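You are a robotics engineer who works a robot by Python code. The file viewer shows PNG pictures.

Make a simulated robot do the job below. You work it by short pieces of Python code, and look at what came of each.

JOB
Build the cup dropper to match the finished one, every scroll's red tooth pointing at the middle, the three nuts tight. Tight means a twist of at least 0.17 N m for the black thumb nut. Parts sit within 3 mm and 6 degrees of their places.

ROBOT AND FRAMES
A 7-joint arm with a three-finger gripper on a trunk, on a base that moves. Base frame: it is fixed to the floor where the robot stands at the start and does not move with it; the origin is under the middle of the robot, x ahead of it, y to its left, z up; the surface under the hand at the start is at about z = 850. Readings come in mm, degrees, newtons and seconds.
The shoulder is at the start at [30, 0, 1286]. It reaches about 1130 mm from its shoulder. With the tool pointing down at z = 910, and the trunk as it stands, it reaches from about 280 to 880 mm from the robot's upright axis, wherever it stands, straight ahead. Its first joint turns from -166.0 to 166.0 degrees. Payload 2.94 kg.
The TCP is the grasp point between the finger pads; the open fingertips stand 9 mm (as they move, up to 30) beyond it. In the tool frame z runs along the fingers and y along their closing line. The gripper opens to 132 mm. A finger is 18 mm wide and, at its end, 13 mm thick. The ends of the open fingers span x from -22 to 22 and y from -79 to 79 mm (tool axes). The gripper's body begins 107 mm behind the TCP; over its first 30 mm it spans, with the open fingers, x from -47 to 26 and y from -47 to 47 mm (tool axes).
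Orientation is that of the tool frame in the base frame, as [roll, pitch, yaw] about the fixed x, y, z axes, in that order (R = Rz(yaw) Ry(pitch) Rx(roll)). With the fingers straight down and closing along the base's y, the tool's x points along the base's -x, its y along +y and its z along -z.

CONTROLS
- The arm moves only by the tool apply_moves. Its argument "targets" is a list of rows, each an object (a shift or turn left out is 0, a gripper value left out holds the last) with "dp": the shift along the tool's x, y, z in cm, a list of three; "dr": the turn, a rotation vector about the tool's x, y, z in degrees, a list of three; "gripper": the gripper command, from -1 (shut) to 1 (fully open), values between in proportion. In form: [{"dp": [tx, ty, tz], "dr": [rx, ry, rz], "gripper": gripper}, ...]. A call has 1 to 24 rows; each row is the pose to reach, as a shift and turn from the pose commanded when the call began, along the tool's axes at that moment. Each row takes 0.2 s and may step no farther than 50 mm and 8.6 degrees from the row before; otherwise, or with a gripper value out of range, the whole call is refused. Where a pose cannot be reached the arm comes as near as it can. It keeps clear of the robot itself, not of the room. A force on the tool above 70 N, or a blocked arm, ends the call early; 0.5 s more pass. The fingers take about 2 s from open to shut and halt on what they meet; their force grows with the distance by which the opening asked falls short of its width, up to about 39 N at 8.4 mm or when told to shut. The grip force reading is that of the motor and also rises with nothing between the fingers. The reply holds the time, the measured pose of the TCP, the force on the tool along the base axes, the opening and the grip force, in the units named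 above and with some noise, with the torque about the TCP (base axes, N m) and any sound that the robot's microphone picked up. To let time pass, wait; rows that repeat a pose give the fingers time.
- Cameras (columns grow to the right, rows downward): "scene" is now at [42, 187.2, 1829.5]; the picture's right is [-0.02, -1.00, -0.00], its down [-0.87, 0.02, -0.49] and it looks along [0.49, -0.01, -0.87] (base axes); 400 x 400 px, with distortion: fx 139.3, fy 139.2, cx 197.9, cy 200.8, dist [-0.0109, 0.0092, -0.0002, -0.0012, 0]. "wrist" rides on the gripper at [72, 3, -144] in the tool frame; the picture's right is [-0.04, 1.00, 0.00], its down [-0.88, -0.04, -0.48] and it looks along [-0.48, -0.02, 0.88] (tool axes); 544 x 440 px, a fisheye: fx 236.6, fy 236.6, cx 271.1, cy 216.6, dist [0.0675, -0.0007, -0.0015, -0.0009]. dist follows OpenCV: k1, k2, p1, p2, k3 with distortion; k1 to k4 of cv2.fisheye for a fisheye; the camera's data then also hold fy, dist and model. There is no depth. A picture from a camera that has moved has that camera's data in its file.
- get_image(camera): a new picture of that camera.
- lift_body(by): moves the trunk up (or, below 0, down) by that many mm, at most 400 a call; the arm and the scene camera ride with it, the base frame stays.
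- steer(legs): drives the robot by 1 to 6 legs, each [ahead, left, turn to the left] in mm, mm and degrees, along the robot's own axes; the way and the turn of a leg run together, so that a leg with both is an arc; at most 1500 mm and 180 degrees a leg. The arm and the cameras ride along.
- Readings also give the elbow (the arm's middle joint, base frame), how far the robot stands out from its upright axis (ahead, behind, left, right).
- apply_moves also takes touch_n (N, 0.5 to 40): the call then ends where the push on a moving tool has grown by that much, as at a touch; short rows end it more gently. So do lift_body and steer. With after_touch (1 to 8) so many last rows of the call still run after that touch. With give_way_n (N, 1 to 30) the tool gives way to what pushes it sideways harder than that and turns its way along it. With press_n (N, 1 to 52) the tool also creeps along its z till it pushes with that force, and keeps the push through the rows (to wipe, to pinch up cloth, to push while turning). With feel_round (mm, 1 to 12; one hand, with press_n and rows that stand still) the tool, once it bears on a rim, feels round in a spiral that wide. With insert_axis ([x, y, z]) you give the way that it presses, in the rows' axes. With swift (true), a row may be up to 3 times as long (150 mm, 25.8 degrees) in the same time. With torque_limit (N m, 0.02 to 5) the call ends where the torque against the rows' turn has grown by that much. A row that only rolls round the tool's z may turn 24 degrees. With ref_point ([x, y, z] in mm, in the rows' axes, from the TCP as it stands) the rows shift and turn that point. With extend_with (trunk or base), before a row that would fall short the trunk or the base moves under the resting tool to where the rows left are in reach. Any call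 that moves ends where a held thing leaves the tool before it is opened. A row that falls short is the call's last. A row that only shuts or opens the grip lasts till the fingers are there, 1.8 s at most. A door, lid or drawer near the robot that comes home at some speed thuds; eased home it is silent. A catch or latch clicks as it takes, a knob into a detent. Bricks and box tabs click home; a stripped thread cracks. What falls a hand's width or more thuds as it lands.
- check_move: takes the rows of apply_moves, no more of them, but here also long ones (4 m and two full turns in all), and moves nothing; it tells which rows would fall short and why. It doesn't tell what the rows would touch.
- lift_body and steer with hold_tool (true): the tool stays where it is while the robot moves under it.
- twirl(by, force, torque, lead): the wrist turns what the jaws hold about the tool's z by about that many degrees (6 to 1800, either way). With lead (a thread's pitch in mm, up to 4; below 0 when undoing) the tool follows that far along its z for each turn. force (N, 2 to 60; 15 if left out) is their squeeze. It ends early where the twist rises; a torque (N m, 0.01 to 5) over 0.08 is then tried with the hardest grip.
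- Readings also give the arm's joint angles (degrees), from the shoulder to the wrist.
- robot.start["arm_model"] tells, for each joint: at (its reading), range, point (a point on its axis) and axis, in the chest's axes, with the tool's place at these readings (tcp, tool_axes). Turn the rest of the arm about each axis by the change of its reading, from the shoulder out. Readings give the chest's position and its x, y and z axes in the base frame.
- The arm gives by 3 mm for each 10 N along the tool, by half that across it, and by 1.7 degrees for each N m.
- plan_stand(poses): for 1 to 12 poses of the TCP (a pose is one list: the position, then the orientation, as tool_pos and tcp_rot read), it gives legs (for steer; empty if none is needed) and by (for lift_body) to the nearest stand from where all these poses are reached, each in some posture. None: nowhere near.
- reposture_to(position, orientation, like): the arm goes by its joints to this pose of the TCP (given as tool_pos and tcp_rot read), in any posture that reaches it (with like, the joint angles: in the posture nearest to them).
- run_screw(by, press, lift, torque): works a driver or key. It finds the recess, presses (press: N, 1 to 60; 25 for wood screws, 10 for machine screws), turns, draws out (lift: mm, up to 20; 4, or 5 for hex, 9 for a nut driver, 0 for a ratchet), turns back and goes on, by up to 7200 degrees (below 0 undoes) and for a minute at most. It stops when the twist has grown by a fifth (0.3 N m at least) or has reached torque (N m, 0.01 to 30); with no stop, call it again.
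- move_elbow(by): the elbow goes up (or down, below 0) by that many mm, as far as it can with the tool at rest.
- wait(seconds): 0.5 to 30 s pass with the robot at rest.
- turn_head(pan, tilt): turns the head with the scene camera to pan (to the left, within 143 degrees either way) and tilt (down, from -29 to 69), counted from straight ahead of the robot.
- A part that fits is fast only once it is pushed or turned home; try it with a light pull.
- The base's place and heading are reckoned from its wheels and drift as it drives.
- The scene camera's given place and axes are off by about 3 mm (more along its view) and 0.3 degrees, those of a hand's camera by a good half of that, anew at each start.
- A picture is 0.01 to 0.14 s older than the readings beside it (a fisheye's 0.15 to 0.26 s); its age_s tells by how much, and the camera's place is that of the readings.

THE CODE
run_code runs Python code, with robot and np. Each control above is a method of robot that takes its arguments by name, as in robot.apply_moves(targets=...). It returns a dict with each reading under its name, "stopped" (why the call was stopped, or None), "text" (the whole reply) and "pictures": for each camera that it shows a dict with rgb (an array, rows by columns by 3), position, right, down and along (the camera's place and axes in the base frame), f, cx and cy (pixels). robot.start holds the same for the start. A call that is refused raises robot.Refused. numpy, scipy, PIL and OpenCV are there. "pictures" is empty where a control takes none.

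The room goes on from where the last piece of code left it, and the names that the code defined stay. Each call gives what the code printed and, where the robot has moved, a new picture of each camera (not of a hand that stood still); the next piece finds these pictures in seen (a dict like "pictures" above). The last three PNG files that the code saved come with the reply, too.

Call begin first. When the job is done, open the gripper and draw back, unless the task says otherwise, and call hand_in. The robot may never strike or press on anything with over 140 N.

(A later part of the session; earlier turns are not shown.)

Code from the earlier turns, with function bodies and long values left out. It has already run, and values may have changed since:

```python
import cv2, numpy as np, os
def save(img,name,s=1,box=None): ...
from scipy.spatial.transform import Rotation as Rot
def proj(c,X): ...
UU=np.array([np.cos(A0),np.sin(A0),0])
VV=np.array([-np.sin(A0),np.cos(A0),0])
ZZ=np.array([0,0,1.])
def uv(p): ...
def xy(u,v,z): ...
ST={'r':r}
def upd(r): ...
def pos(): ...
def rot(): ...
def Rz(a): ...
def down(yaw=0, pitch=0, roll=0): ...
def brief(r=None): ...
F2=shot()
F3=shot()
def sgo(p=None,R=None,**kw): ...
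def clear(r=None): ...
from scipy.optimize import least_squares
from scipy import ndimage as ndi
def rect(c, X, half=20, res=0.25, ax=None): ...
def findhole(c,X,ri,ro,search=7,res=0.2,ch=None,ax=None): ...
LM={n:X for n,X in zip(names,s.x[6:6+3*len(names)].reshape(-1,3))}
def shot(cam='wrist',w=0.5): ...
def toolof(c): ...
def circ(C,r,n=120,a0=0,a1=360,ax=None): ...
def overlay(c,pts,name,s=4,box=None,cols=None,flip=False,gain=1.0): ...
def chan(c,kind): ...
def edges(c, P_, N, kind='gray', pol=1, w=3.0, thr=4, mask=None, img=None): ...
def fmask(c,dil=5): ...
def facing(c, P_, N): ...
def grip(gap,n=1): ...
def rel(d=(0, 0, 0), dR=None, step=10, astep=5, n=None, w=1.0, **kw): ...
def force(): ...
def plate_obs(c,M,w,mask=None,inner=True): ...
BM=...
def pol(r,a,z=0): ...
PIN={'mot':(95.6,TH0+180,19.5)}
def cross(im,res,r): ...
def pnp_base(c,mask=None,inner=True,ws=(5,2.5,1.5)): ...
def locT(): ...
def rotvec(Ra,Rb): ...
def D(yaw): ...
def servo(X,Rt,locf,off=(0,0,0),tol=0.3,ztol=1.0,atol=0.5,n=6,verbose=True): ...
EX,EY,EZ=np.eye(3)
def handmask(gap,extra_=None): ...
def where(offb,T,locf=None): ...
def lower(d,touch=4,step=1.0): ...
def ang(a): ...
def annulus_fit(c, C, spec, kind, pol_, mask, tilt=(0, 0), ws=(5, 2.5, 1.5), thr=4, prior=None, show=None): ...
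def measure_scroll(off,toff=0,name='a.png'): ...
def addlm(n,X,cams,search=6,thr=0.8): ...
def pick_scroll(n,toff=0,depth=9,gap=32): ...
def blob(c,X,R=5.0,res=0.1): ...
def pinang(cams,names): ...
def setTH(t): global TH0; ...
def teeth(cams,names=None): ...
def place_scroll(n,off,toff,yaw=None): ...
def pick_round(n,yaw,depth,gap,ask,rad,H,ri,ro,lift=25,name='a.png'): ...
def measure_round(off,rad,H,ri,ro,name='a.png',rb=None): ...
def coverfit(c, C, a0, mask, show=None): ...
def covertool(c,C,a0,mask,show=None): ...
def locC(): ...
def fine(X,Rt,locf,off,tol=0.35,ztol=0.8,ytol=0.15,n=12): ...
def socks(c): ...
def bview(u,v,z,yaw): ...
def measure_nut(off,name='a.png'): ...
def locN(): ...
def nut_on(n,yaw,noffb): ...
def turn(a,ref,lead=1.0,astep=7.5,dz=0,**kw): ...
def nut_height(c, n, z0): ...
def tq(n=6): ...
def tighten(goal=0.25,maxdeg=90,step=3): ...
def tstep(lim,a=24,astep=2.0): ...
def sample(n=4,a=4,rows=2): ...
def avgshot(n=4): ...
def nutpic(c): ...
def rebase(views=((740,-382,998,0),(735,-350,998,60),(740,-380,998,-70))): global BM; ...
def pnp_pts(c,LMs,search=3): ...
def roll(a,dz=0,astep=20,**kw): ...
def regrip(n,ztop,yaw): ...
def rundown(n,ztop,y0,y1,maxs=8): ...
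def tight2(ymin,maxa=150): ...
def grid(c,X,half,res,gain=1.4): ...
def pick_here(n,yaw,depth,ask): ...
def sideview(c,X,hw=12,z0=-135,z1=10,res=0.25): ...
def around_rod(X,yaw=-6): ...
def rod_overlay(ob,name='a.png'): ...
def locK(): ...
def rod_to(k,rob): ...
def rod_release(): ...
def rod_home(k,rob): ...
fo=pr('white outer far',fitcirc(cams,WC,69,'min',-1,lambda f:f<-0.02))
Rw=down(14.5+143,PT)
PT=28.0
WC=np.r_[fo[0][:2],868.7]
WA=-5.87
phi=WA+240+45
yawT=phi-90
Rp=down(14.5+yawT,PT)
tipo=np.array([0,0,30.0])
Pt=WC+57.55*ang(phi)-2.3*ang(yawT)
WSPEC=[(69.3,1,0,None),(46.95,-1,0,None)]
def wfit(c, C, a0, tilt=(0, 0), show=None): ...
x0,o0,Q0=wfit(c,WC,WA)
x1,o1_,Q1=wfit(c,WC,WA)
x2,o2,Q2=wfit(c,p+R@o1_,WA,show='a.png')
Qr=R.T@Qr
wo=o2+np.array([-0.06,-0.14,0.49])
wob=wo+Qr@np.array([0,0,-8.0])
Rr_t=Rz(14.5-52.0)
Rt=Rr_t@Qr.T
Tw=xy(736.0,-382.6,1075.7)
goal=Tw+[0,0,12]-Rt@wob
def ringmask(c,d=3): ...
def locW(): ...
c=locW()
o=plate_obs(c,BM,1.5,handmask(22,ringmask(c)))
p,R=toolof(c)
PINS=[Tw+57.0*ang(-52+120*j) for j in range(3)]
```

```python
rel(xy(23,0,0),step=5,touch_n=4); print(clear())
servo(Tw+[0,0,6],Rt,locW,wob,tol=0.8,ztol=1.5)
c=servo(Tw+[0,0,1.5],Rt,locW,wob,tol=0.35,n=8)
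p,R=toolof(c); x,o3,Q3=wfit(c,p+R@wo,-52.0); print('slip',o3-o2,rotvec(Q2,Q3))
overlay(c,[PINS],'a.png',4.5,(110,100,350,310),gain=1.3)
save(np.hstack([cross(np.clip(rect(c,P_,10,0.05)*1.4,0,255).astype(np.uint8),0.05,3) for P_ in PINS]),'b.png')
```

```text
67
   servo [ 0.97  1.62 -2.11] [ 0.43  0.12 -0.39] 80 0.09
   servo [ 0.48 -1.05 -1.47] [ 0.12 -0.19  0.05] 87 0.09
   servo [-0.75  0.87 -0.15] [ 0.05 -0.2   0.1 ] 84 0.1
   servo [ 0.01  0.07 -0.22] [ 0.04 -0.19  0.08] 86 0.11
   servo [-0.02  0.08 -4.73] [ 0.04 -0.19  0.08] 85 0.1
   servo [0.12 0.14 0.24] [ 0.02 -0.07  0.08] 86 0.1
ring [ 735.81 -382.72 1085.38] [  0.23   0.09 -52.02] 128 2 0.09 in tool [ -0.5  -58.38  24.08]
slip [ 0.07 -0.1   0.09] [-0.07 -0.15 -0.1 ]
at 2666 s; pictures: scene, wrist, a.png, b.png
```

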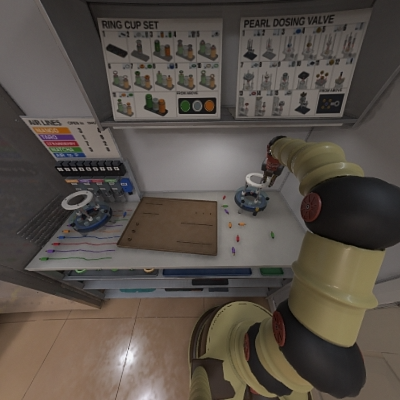

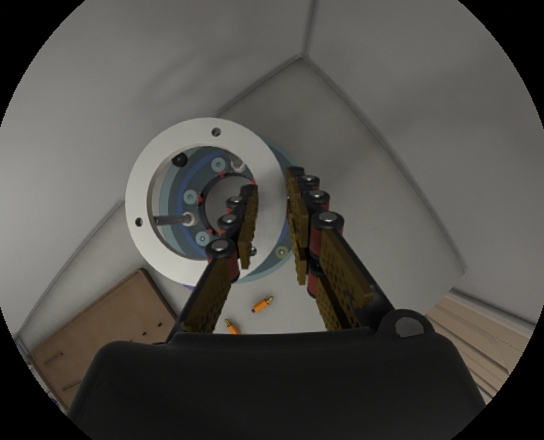

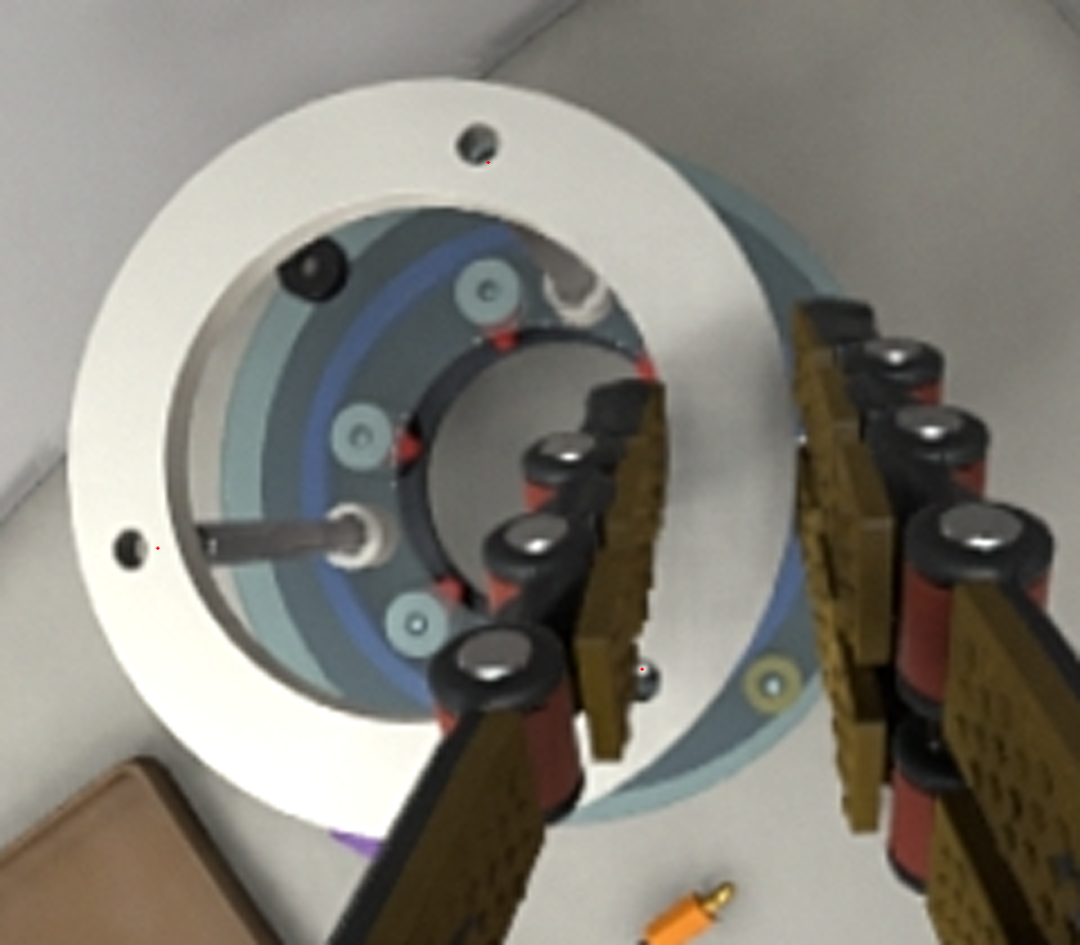

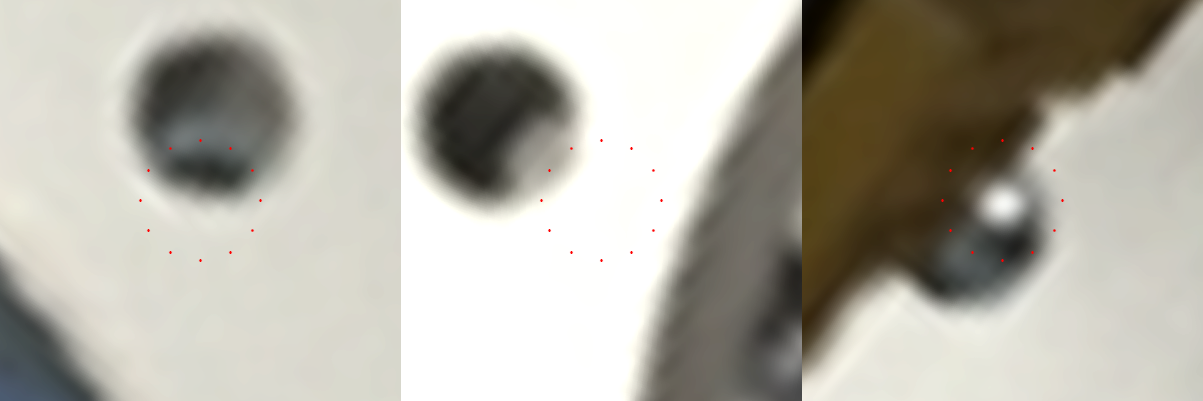

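```python
Ts=Tw-13.7*ZZ
lower(17,touch=2.5,step=0.75); e=where(wob,Ts,locW); c=ST['c']
p,R=toolof(c); x,o3,Q3=wfit(c,p+R@wo,-52.0); print('slip',o3-o2,rotvec(Q2,Q3))
overlay(c,[PINS],'a.png',4.5,(110,100,350,310),gain=1.3)
```

```text
> stopped in row 20: the force on the tool changed by as much as was asked; the commanded pose now lies on the row's line, as far along as the tool got
   part-target [-0.04 -0.25  1.98] F [ 0.07  0.11 -1.33] Tq [-0.02, 0.04, -0.01] gap 22.2 88
ring [ 735.87 -382.89 1072.35] [  0.38   0.08 -52.05] 129 1 0.09 in tool [ -0.53 -58.32  24.12]
slip [ 0.05 -0.04  0.13] [ 0.03 -0.08 -0.05]
at 2672 s; pictures: scene, wrist, a.png
```

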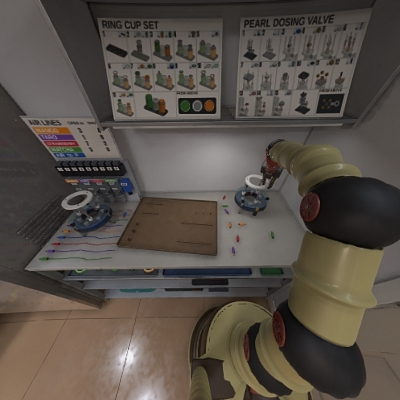

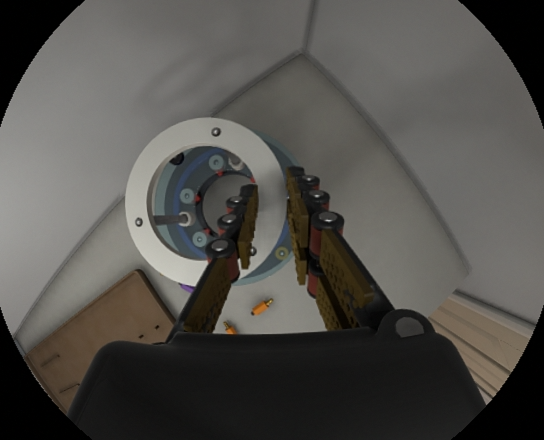

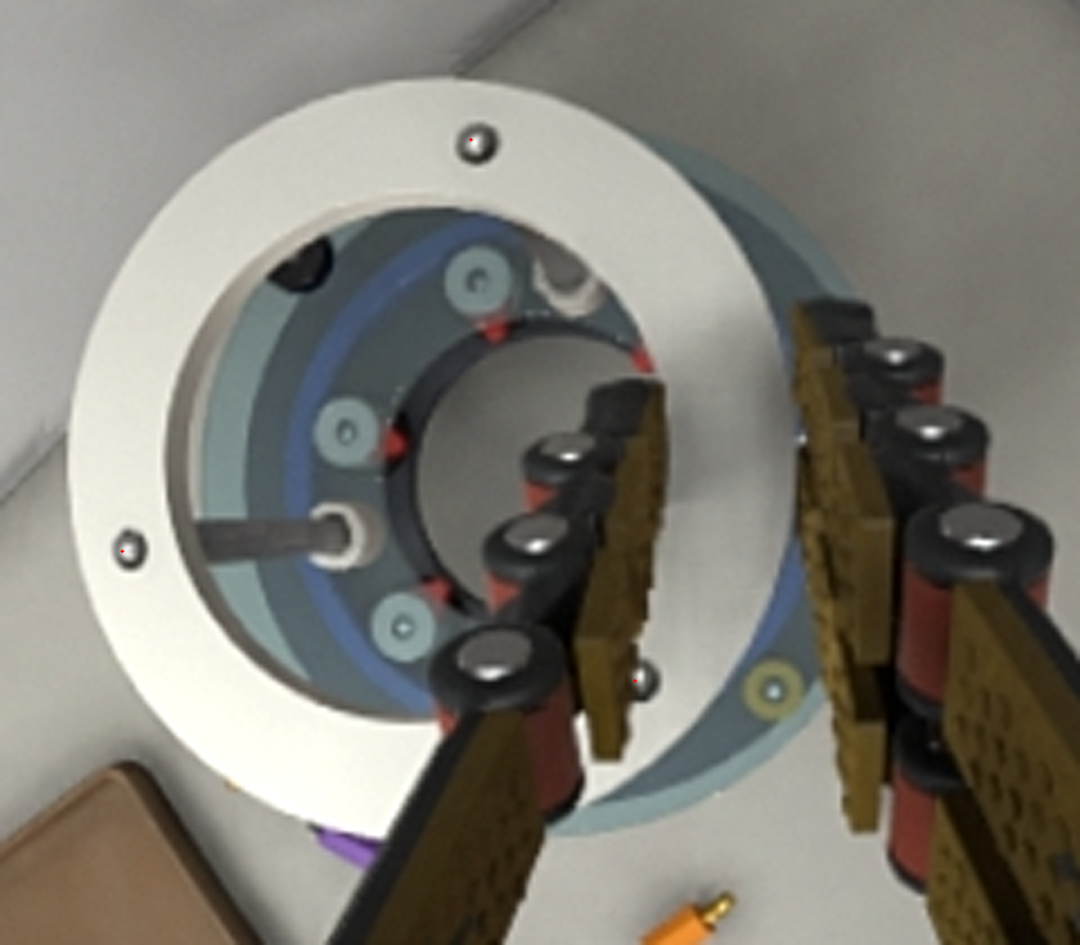

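```python
for k in range(3):
    lower(3,touch=4,step=0.5); e=where(wob,Ts,locW); c=ST['c']
    p,R=toolof(c); x,o3,Q3=wfit(c,p+R@wo,-52.0); print('slip',o3-o2,rotvec(Q2,Q3))
    if force()[2]>2 or e[2]<-1: break
```

```text
part-target [ 0.17  0.08 -0.74] F [-0.45  0.04  1.04] Tq [0.04, -0.03, 0.02] gap 22.2 91
ring [ 736.05 -382.59 1069.62] [  0.5   -0.12 -52.07] 129 1 0.09 in tool [ -0.53 -58.3   24.13]
slip [ 0.04 -0.02  0.14] [ 0.05 -0.05  0.07]
  > stopped in row 6: the force on the tool changed by as much as was asked; the commanded pose now lies on the row's line, as far along as the tool got
   part-target [ 0.23  0.1  -0.77] F [ 0.26  0.45 -0.63] Tq [-0.06, 0.01, 0.0] gap 22.2 89
ring [ 736.13 -382.57 1069.6 ] [  0.4   -0.1  -52.29] 129 1 0.09 in tool [ -0.51 -58.29  24.13]
slip [ 0.06 -0.02  0.14] [-0.01 -0.06  0.22]
  > stopped in row 6: the force on the tool changed by as much as was asked; the commanded pose now lies on the row's line, as far along as the tool got
   part-target [ 0.4   0.05 -0.81] F [-0.34  0.27 -0.71] Tq [-0.04, 0.0, 0.01] gap 22.2 87
ring [ 736.29 -382.62 1069.57] [  0.4   -0.1  -52.35] 129 1 0.1 in tool [ -0.51 -58.3   24.12]
slip [ 0.06 -0.02  0.13] [-0.03 -0.05  0.27]
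at 2681 s; pictures: scene, wrist
```

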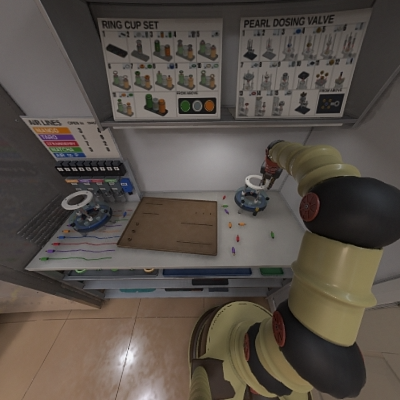

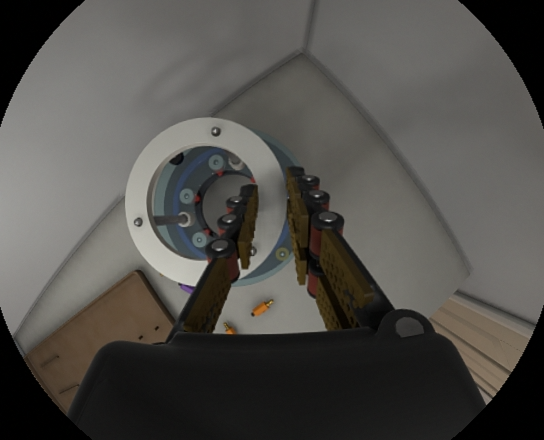

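```python
print(grip(34),force()); r=rel(-rot()[:,2]*38,step=4,touch_n=4); print(clear(),uv(pos()))
sgo(pos()+xy(-40,0,0),rot(),fix=0,step=10,touch_n=5); grip(120)
FV=[]
for p,Rk in [((670,-415,1112),Rw),((700,-370,1108),Rw),((745,-385,1106),down(14.5+143,45)),((640,-390,1115),down(14.5+150,20))]:
    sgo(xy(*p),Rk,fix=0,step=15,touch_n=6); c=shot(); FV.append(c); print(clear())
save(FV[2]['rgb'],'a.png',5,(170,140,390,345))
sgo(xy(520,-390,1130),D(140),fix=0); sgo(xy(500,-385,1120),D(70),fix=0); sgo(xy(500,-382,1100),D(0),fix=0)
sgo(xy(540,-382,1010),down(14.5,-30),fix=0); FV.append(shot())
sgo(xy(580,-382,985),down(14.5,-50),fix=0); FV.append(shot())
save(np.clip(FV[-1]['rgb'][::-1,::-1]*1.2,0,255).astype(np.uint8),'b.png',4,(140,90,410,330))
```

```text
(33.5, 0.0) [0.09 0.09 0.18]
74 [ 677.98 -410.22 1125.4 ]
103
82
99
90
at 2727 s; pictures: scene, wrist, a.png, b.png
```

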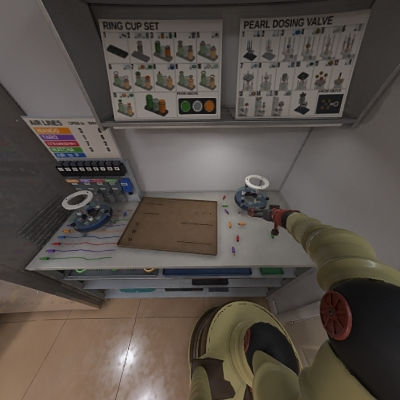

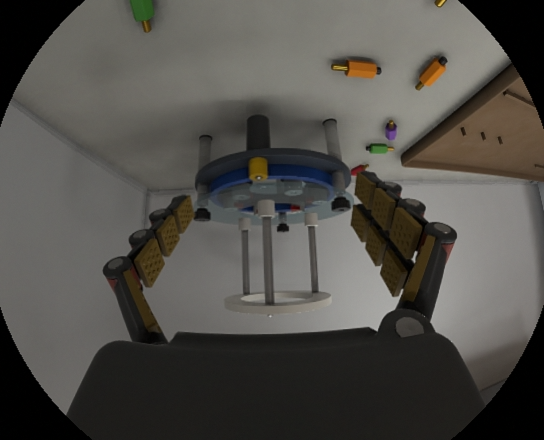

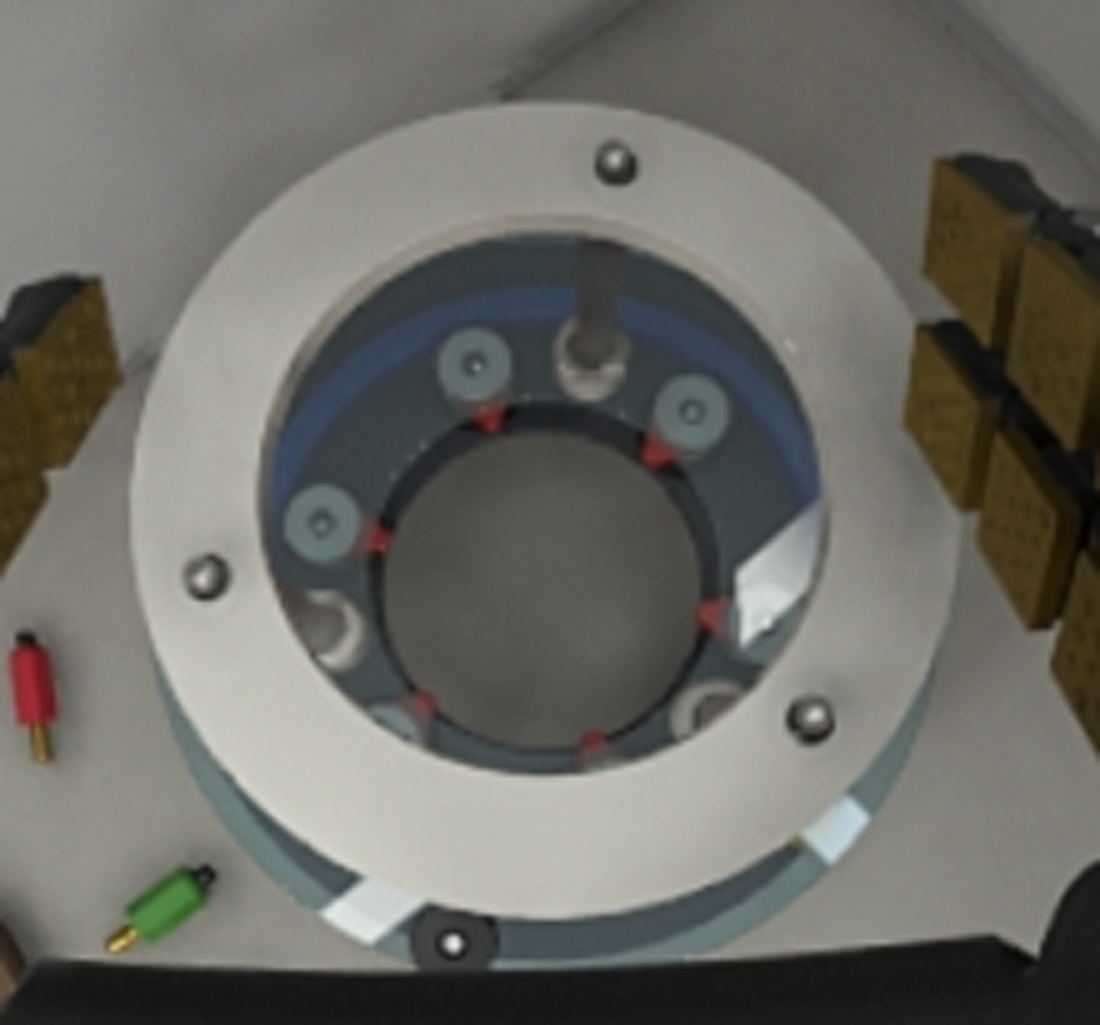

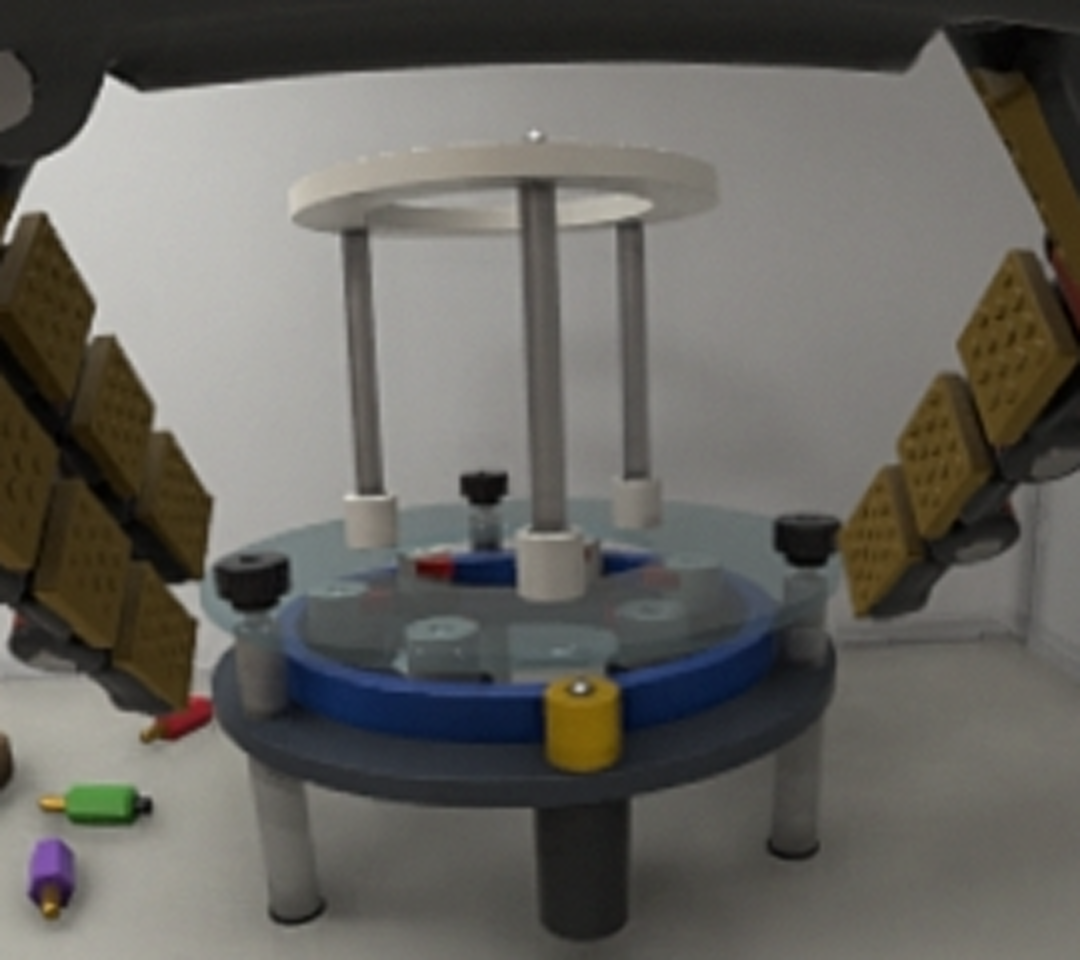

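```python
sgo(xy(520,-382,1040),down(14.5,-25),fix=0)
def wmask(c,C):
    m=np.zeros((440,544),np.uint8)
    for dz in (0,-8):
        k=np.zeros_like(m); cv2.fillPoly(k,[np.round(proj(c,circ(C+dz*ZZ,69.3,90)[0])).astype(np.int32)],1); cv2.fillPoly(k,[np.round(proj(c,circ(C+dz*ZZ,47,90)[0])).astype(np.int32)],0); m|=k
    return ndi.binary_dilation(m>0,iterations=5)
WT=xy(736.2,-382.6,1069.4)
FVc=[pnp_base(c,fmask(c,14)|wmask(c,WT),ws=(3,2,1.5)) for c in FV[:5]]
def tooth_final(c,n):
    X=pol(62,PIN[n][1],24); a0=PIN[n][1]+180; im=c['rgb'].astype(np.float32); red=np.clip((im[...,0]-im[...,1])/12,0,1)
    q=proj(c,[X,X+16*ang(a0)]).round().astype(int); m=wmask(c,WT)|fmask(c,10)
    if m[q[:,1],q[:,0]].any() or q[:,1].max()>325: return None
    As=a0+np.arange(-35,35.1,1); num=den=0
    for r_ in np.arange(13,18,0.5):
        q=proj(c,np.array([X+r_*ang(a)-4.7*ZZ for a in As])); w=ndi.map_coordinates(red,[q[:,1],q[:,0]],order=1); num+=(w*As).sum(); den+=w.sum()
    return None if den<30 else round(num/den-a0,1)
for n in ['p1','p2','p3','p4','p5','p6']: print(n,[tooth_final(c,n) for c in FVc[:4]])
def stack(c,C0,ztop,name=None):
    global BM
    keep=dict(BM); BM=dict(BM,C=C0)
    d=pnp_base(c,fmask(c,14)|wmask(c,np.r_[C0[:2],ztop]),ws=(4,2.5,1.5)); BM=keep
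    f=annulus_fit(d,np.r_[C0[:2],ztop],[(69.3,1,0,None),(46.95,-1,0,None)],'min',-1,fmask(c,10),ws=(6,3,1.5),prior=[9,9,9,0.05,0.05])
    print(d['fit'][0],'top ring above plate',uv(f[0]-C0),f[2:])
print('model'); [stack(c,xy(595.6,621.3,920.5),1072) for c in (F2,F3)]
print('mine'); [stack(c,BM['C'],1069.4) for c in FV[:4]]
save(np.hstack([np.clip(rect(c,BM['C']+21*ZZ,85,0.28)*1.4,0,255).astype(np.uint8) for c in (FVc[2],FVc[3])]),'a.png')
```

```text
p1 [None, None, None, None]
p2 [None, None, None, None]
p3 [None, np.float64(0.0), np.float64(-1.2), np.float64(-0.3)]
p4 [np.float64(-2.7), np.float64(-2.1), np.float64(-2.7), np.float64(-1.7)]
p5 [None, np.float64(0.3), np.float64(0.2), None]
p6 [None, None, np.float64(1.8), None]
model
126 top ring above plate [  0.62   0.54 153.63] (149, np.float64(0.09))
135 top ring above plate [  0.86   0.07 153.82] (127, np.float64(0.09))
mine
120 top ring above plate [ -1.08  -0.07 152.62] (128, np.float64(0.07))
128 top ring above plate [ -1.39  -0.49 152.73] (141, np.float64(0.08))
95 top ring above plate [ -1.7   -0.32 152.42] (109, np.float64(0.08))
122 top ring above plate [ -1.34  -0.35 152.9 ] (138, np.float64(0.07))
at 2730 s; pictures: scene, wrist, a.png
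```

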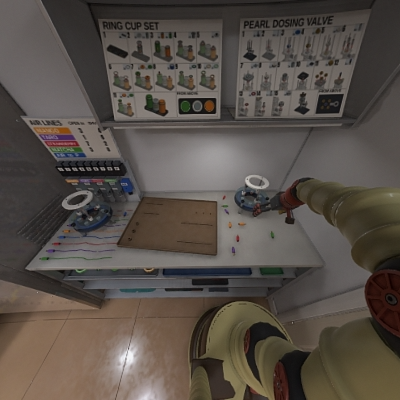

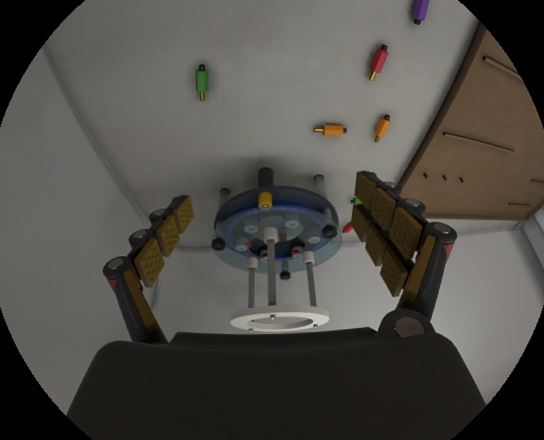

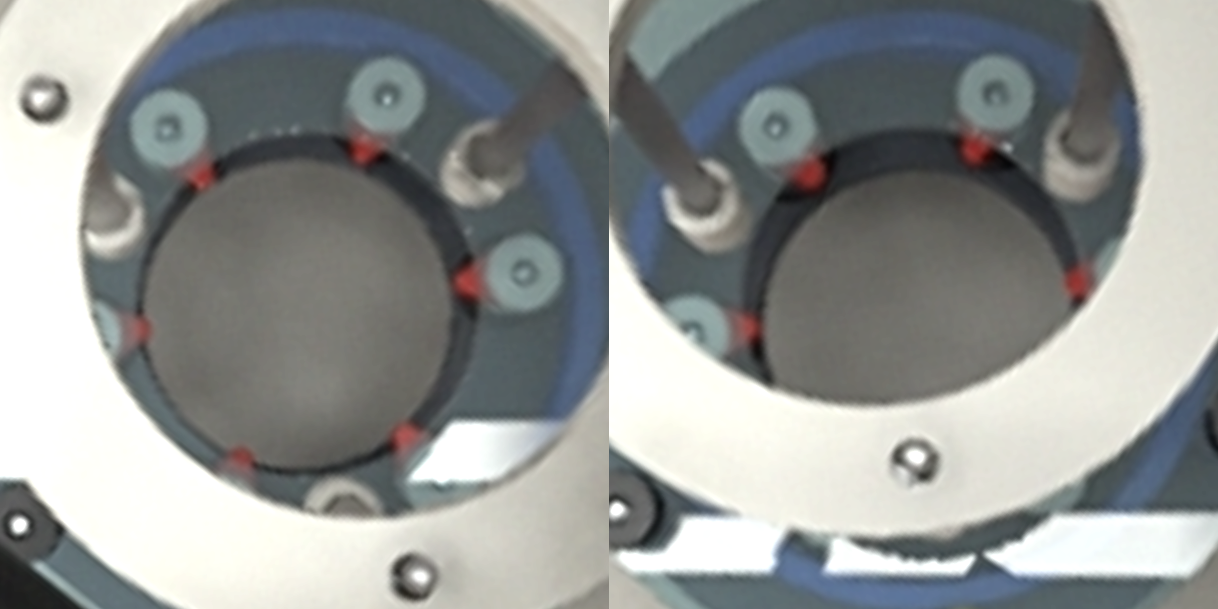

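```python
def tooth_tip(c,n):
    X=pol(62,PIN[n][1],24); a0=PIN[n][1]+180; im=c['rgb'].astype(np.float32); red=np.clip((im[...,0]-im[...,1]-8)/12,0,1)
    As=a0+np.arange(-35,35.1,1); num=den=0
    for r_ in np.arange(14,18,0.5):
        q=proj(c,np.array([X+r_*ang(a)-4.7*ZZ for a in As])); w=ndi.map_coordinates(red,[q[:,1],q[:,0]],order=1); num+=(w*As).sum(); den+=w.sum()
    return round(float(num/max(den,1e-6)-a0),1)
print({n:tooth_tip(FVc[2],n) for n in ['p1','p2','p3','p4','p5','p6']})
grip(132); sgo(xy(450,-200,1150),D(0),fix=0); brief()
r=upd(robot.turn_head(pan=0,tilt=45)); S=shot('scene'); save(S['rgb'],'a.png',4,(20,140,340,300))
```

```text
{'p1': -0.3, 'p2': -1.7, 'p3': -1.0, 'p4': -2.7, 'p5': 0.5, 'p6': 1.4}
tool_pos=[485.7, -79.8, 1151.0] tcp_rot=[-179.7, -0.1, -165.4] wrist_force=[-0.1, -0.2, 0.5] ft_torque=[-0.02, 0.0, 0.0] finger_gap=132.2 grasp_force=0.1 joint angles=[-2.6, -10.5, 11.0, 100.4, -0.3, 79.0, 2.2]
at 2736 s; pictures: scene, wrist, a.png
```

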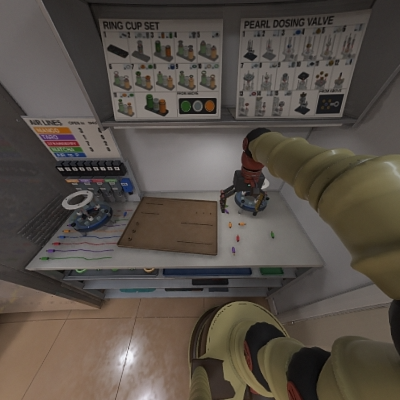

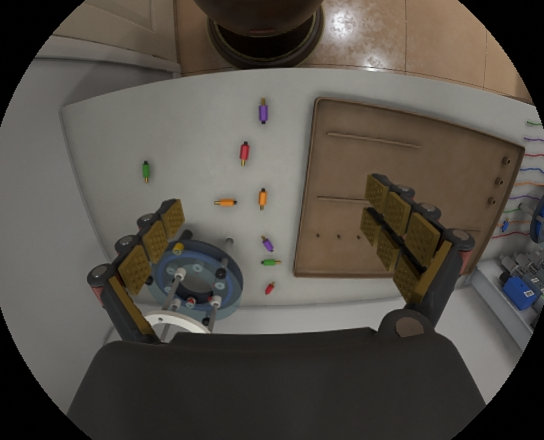

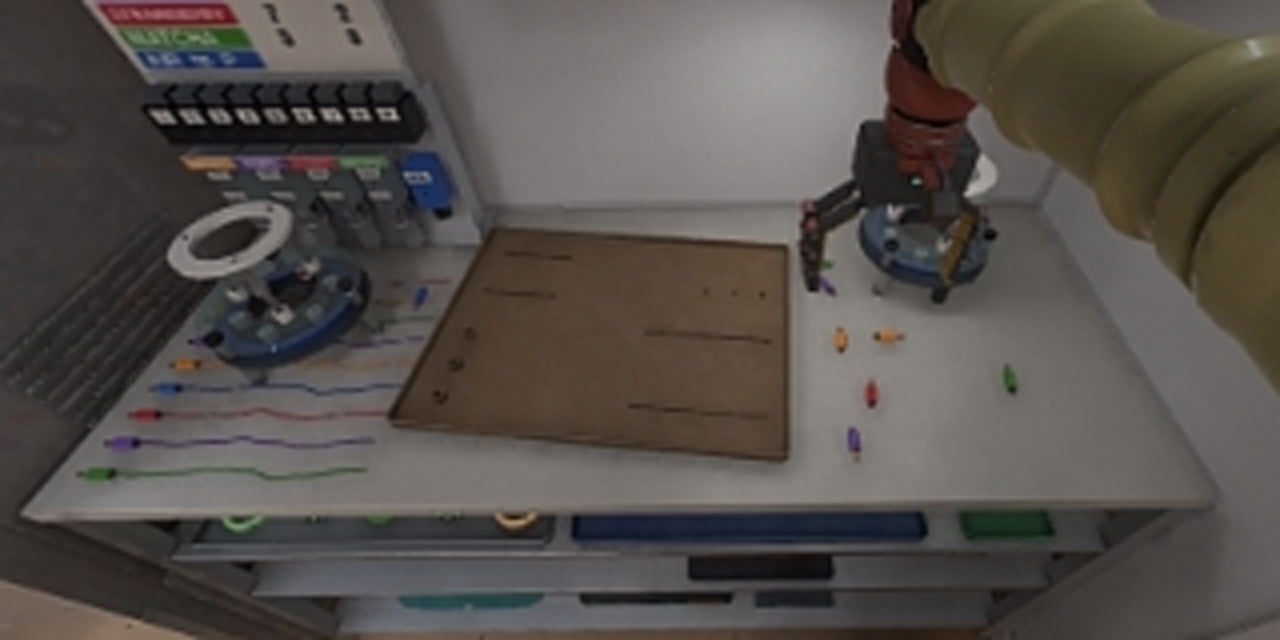

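Request:
hand_in()

```text
Handed in.
```

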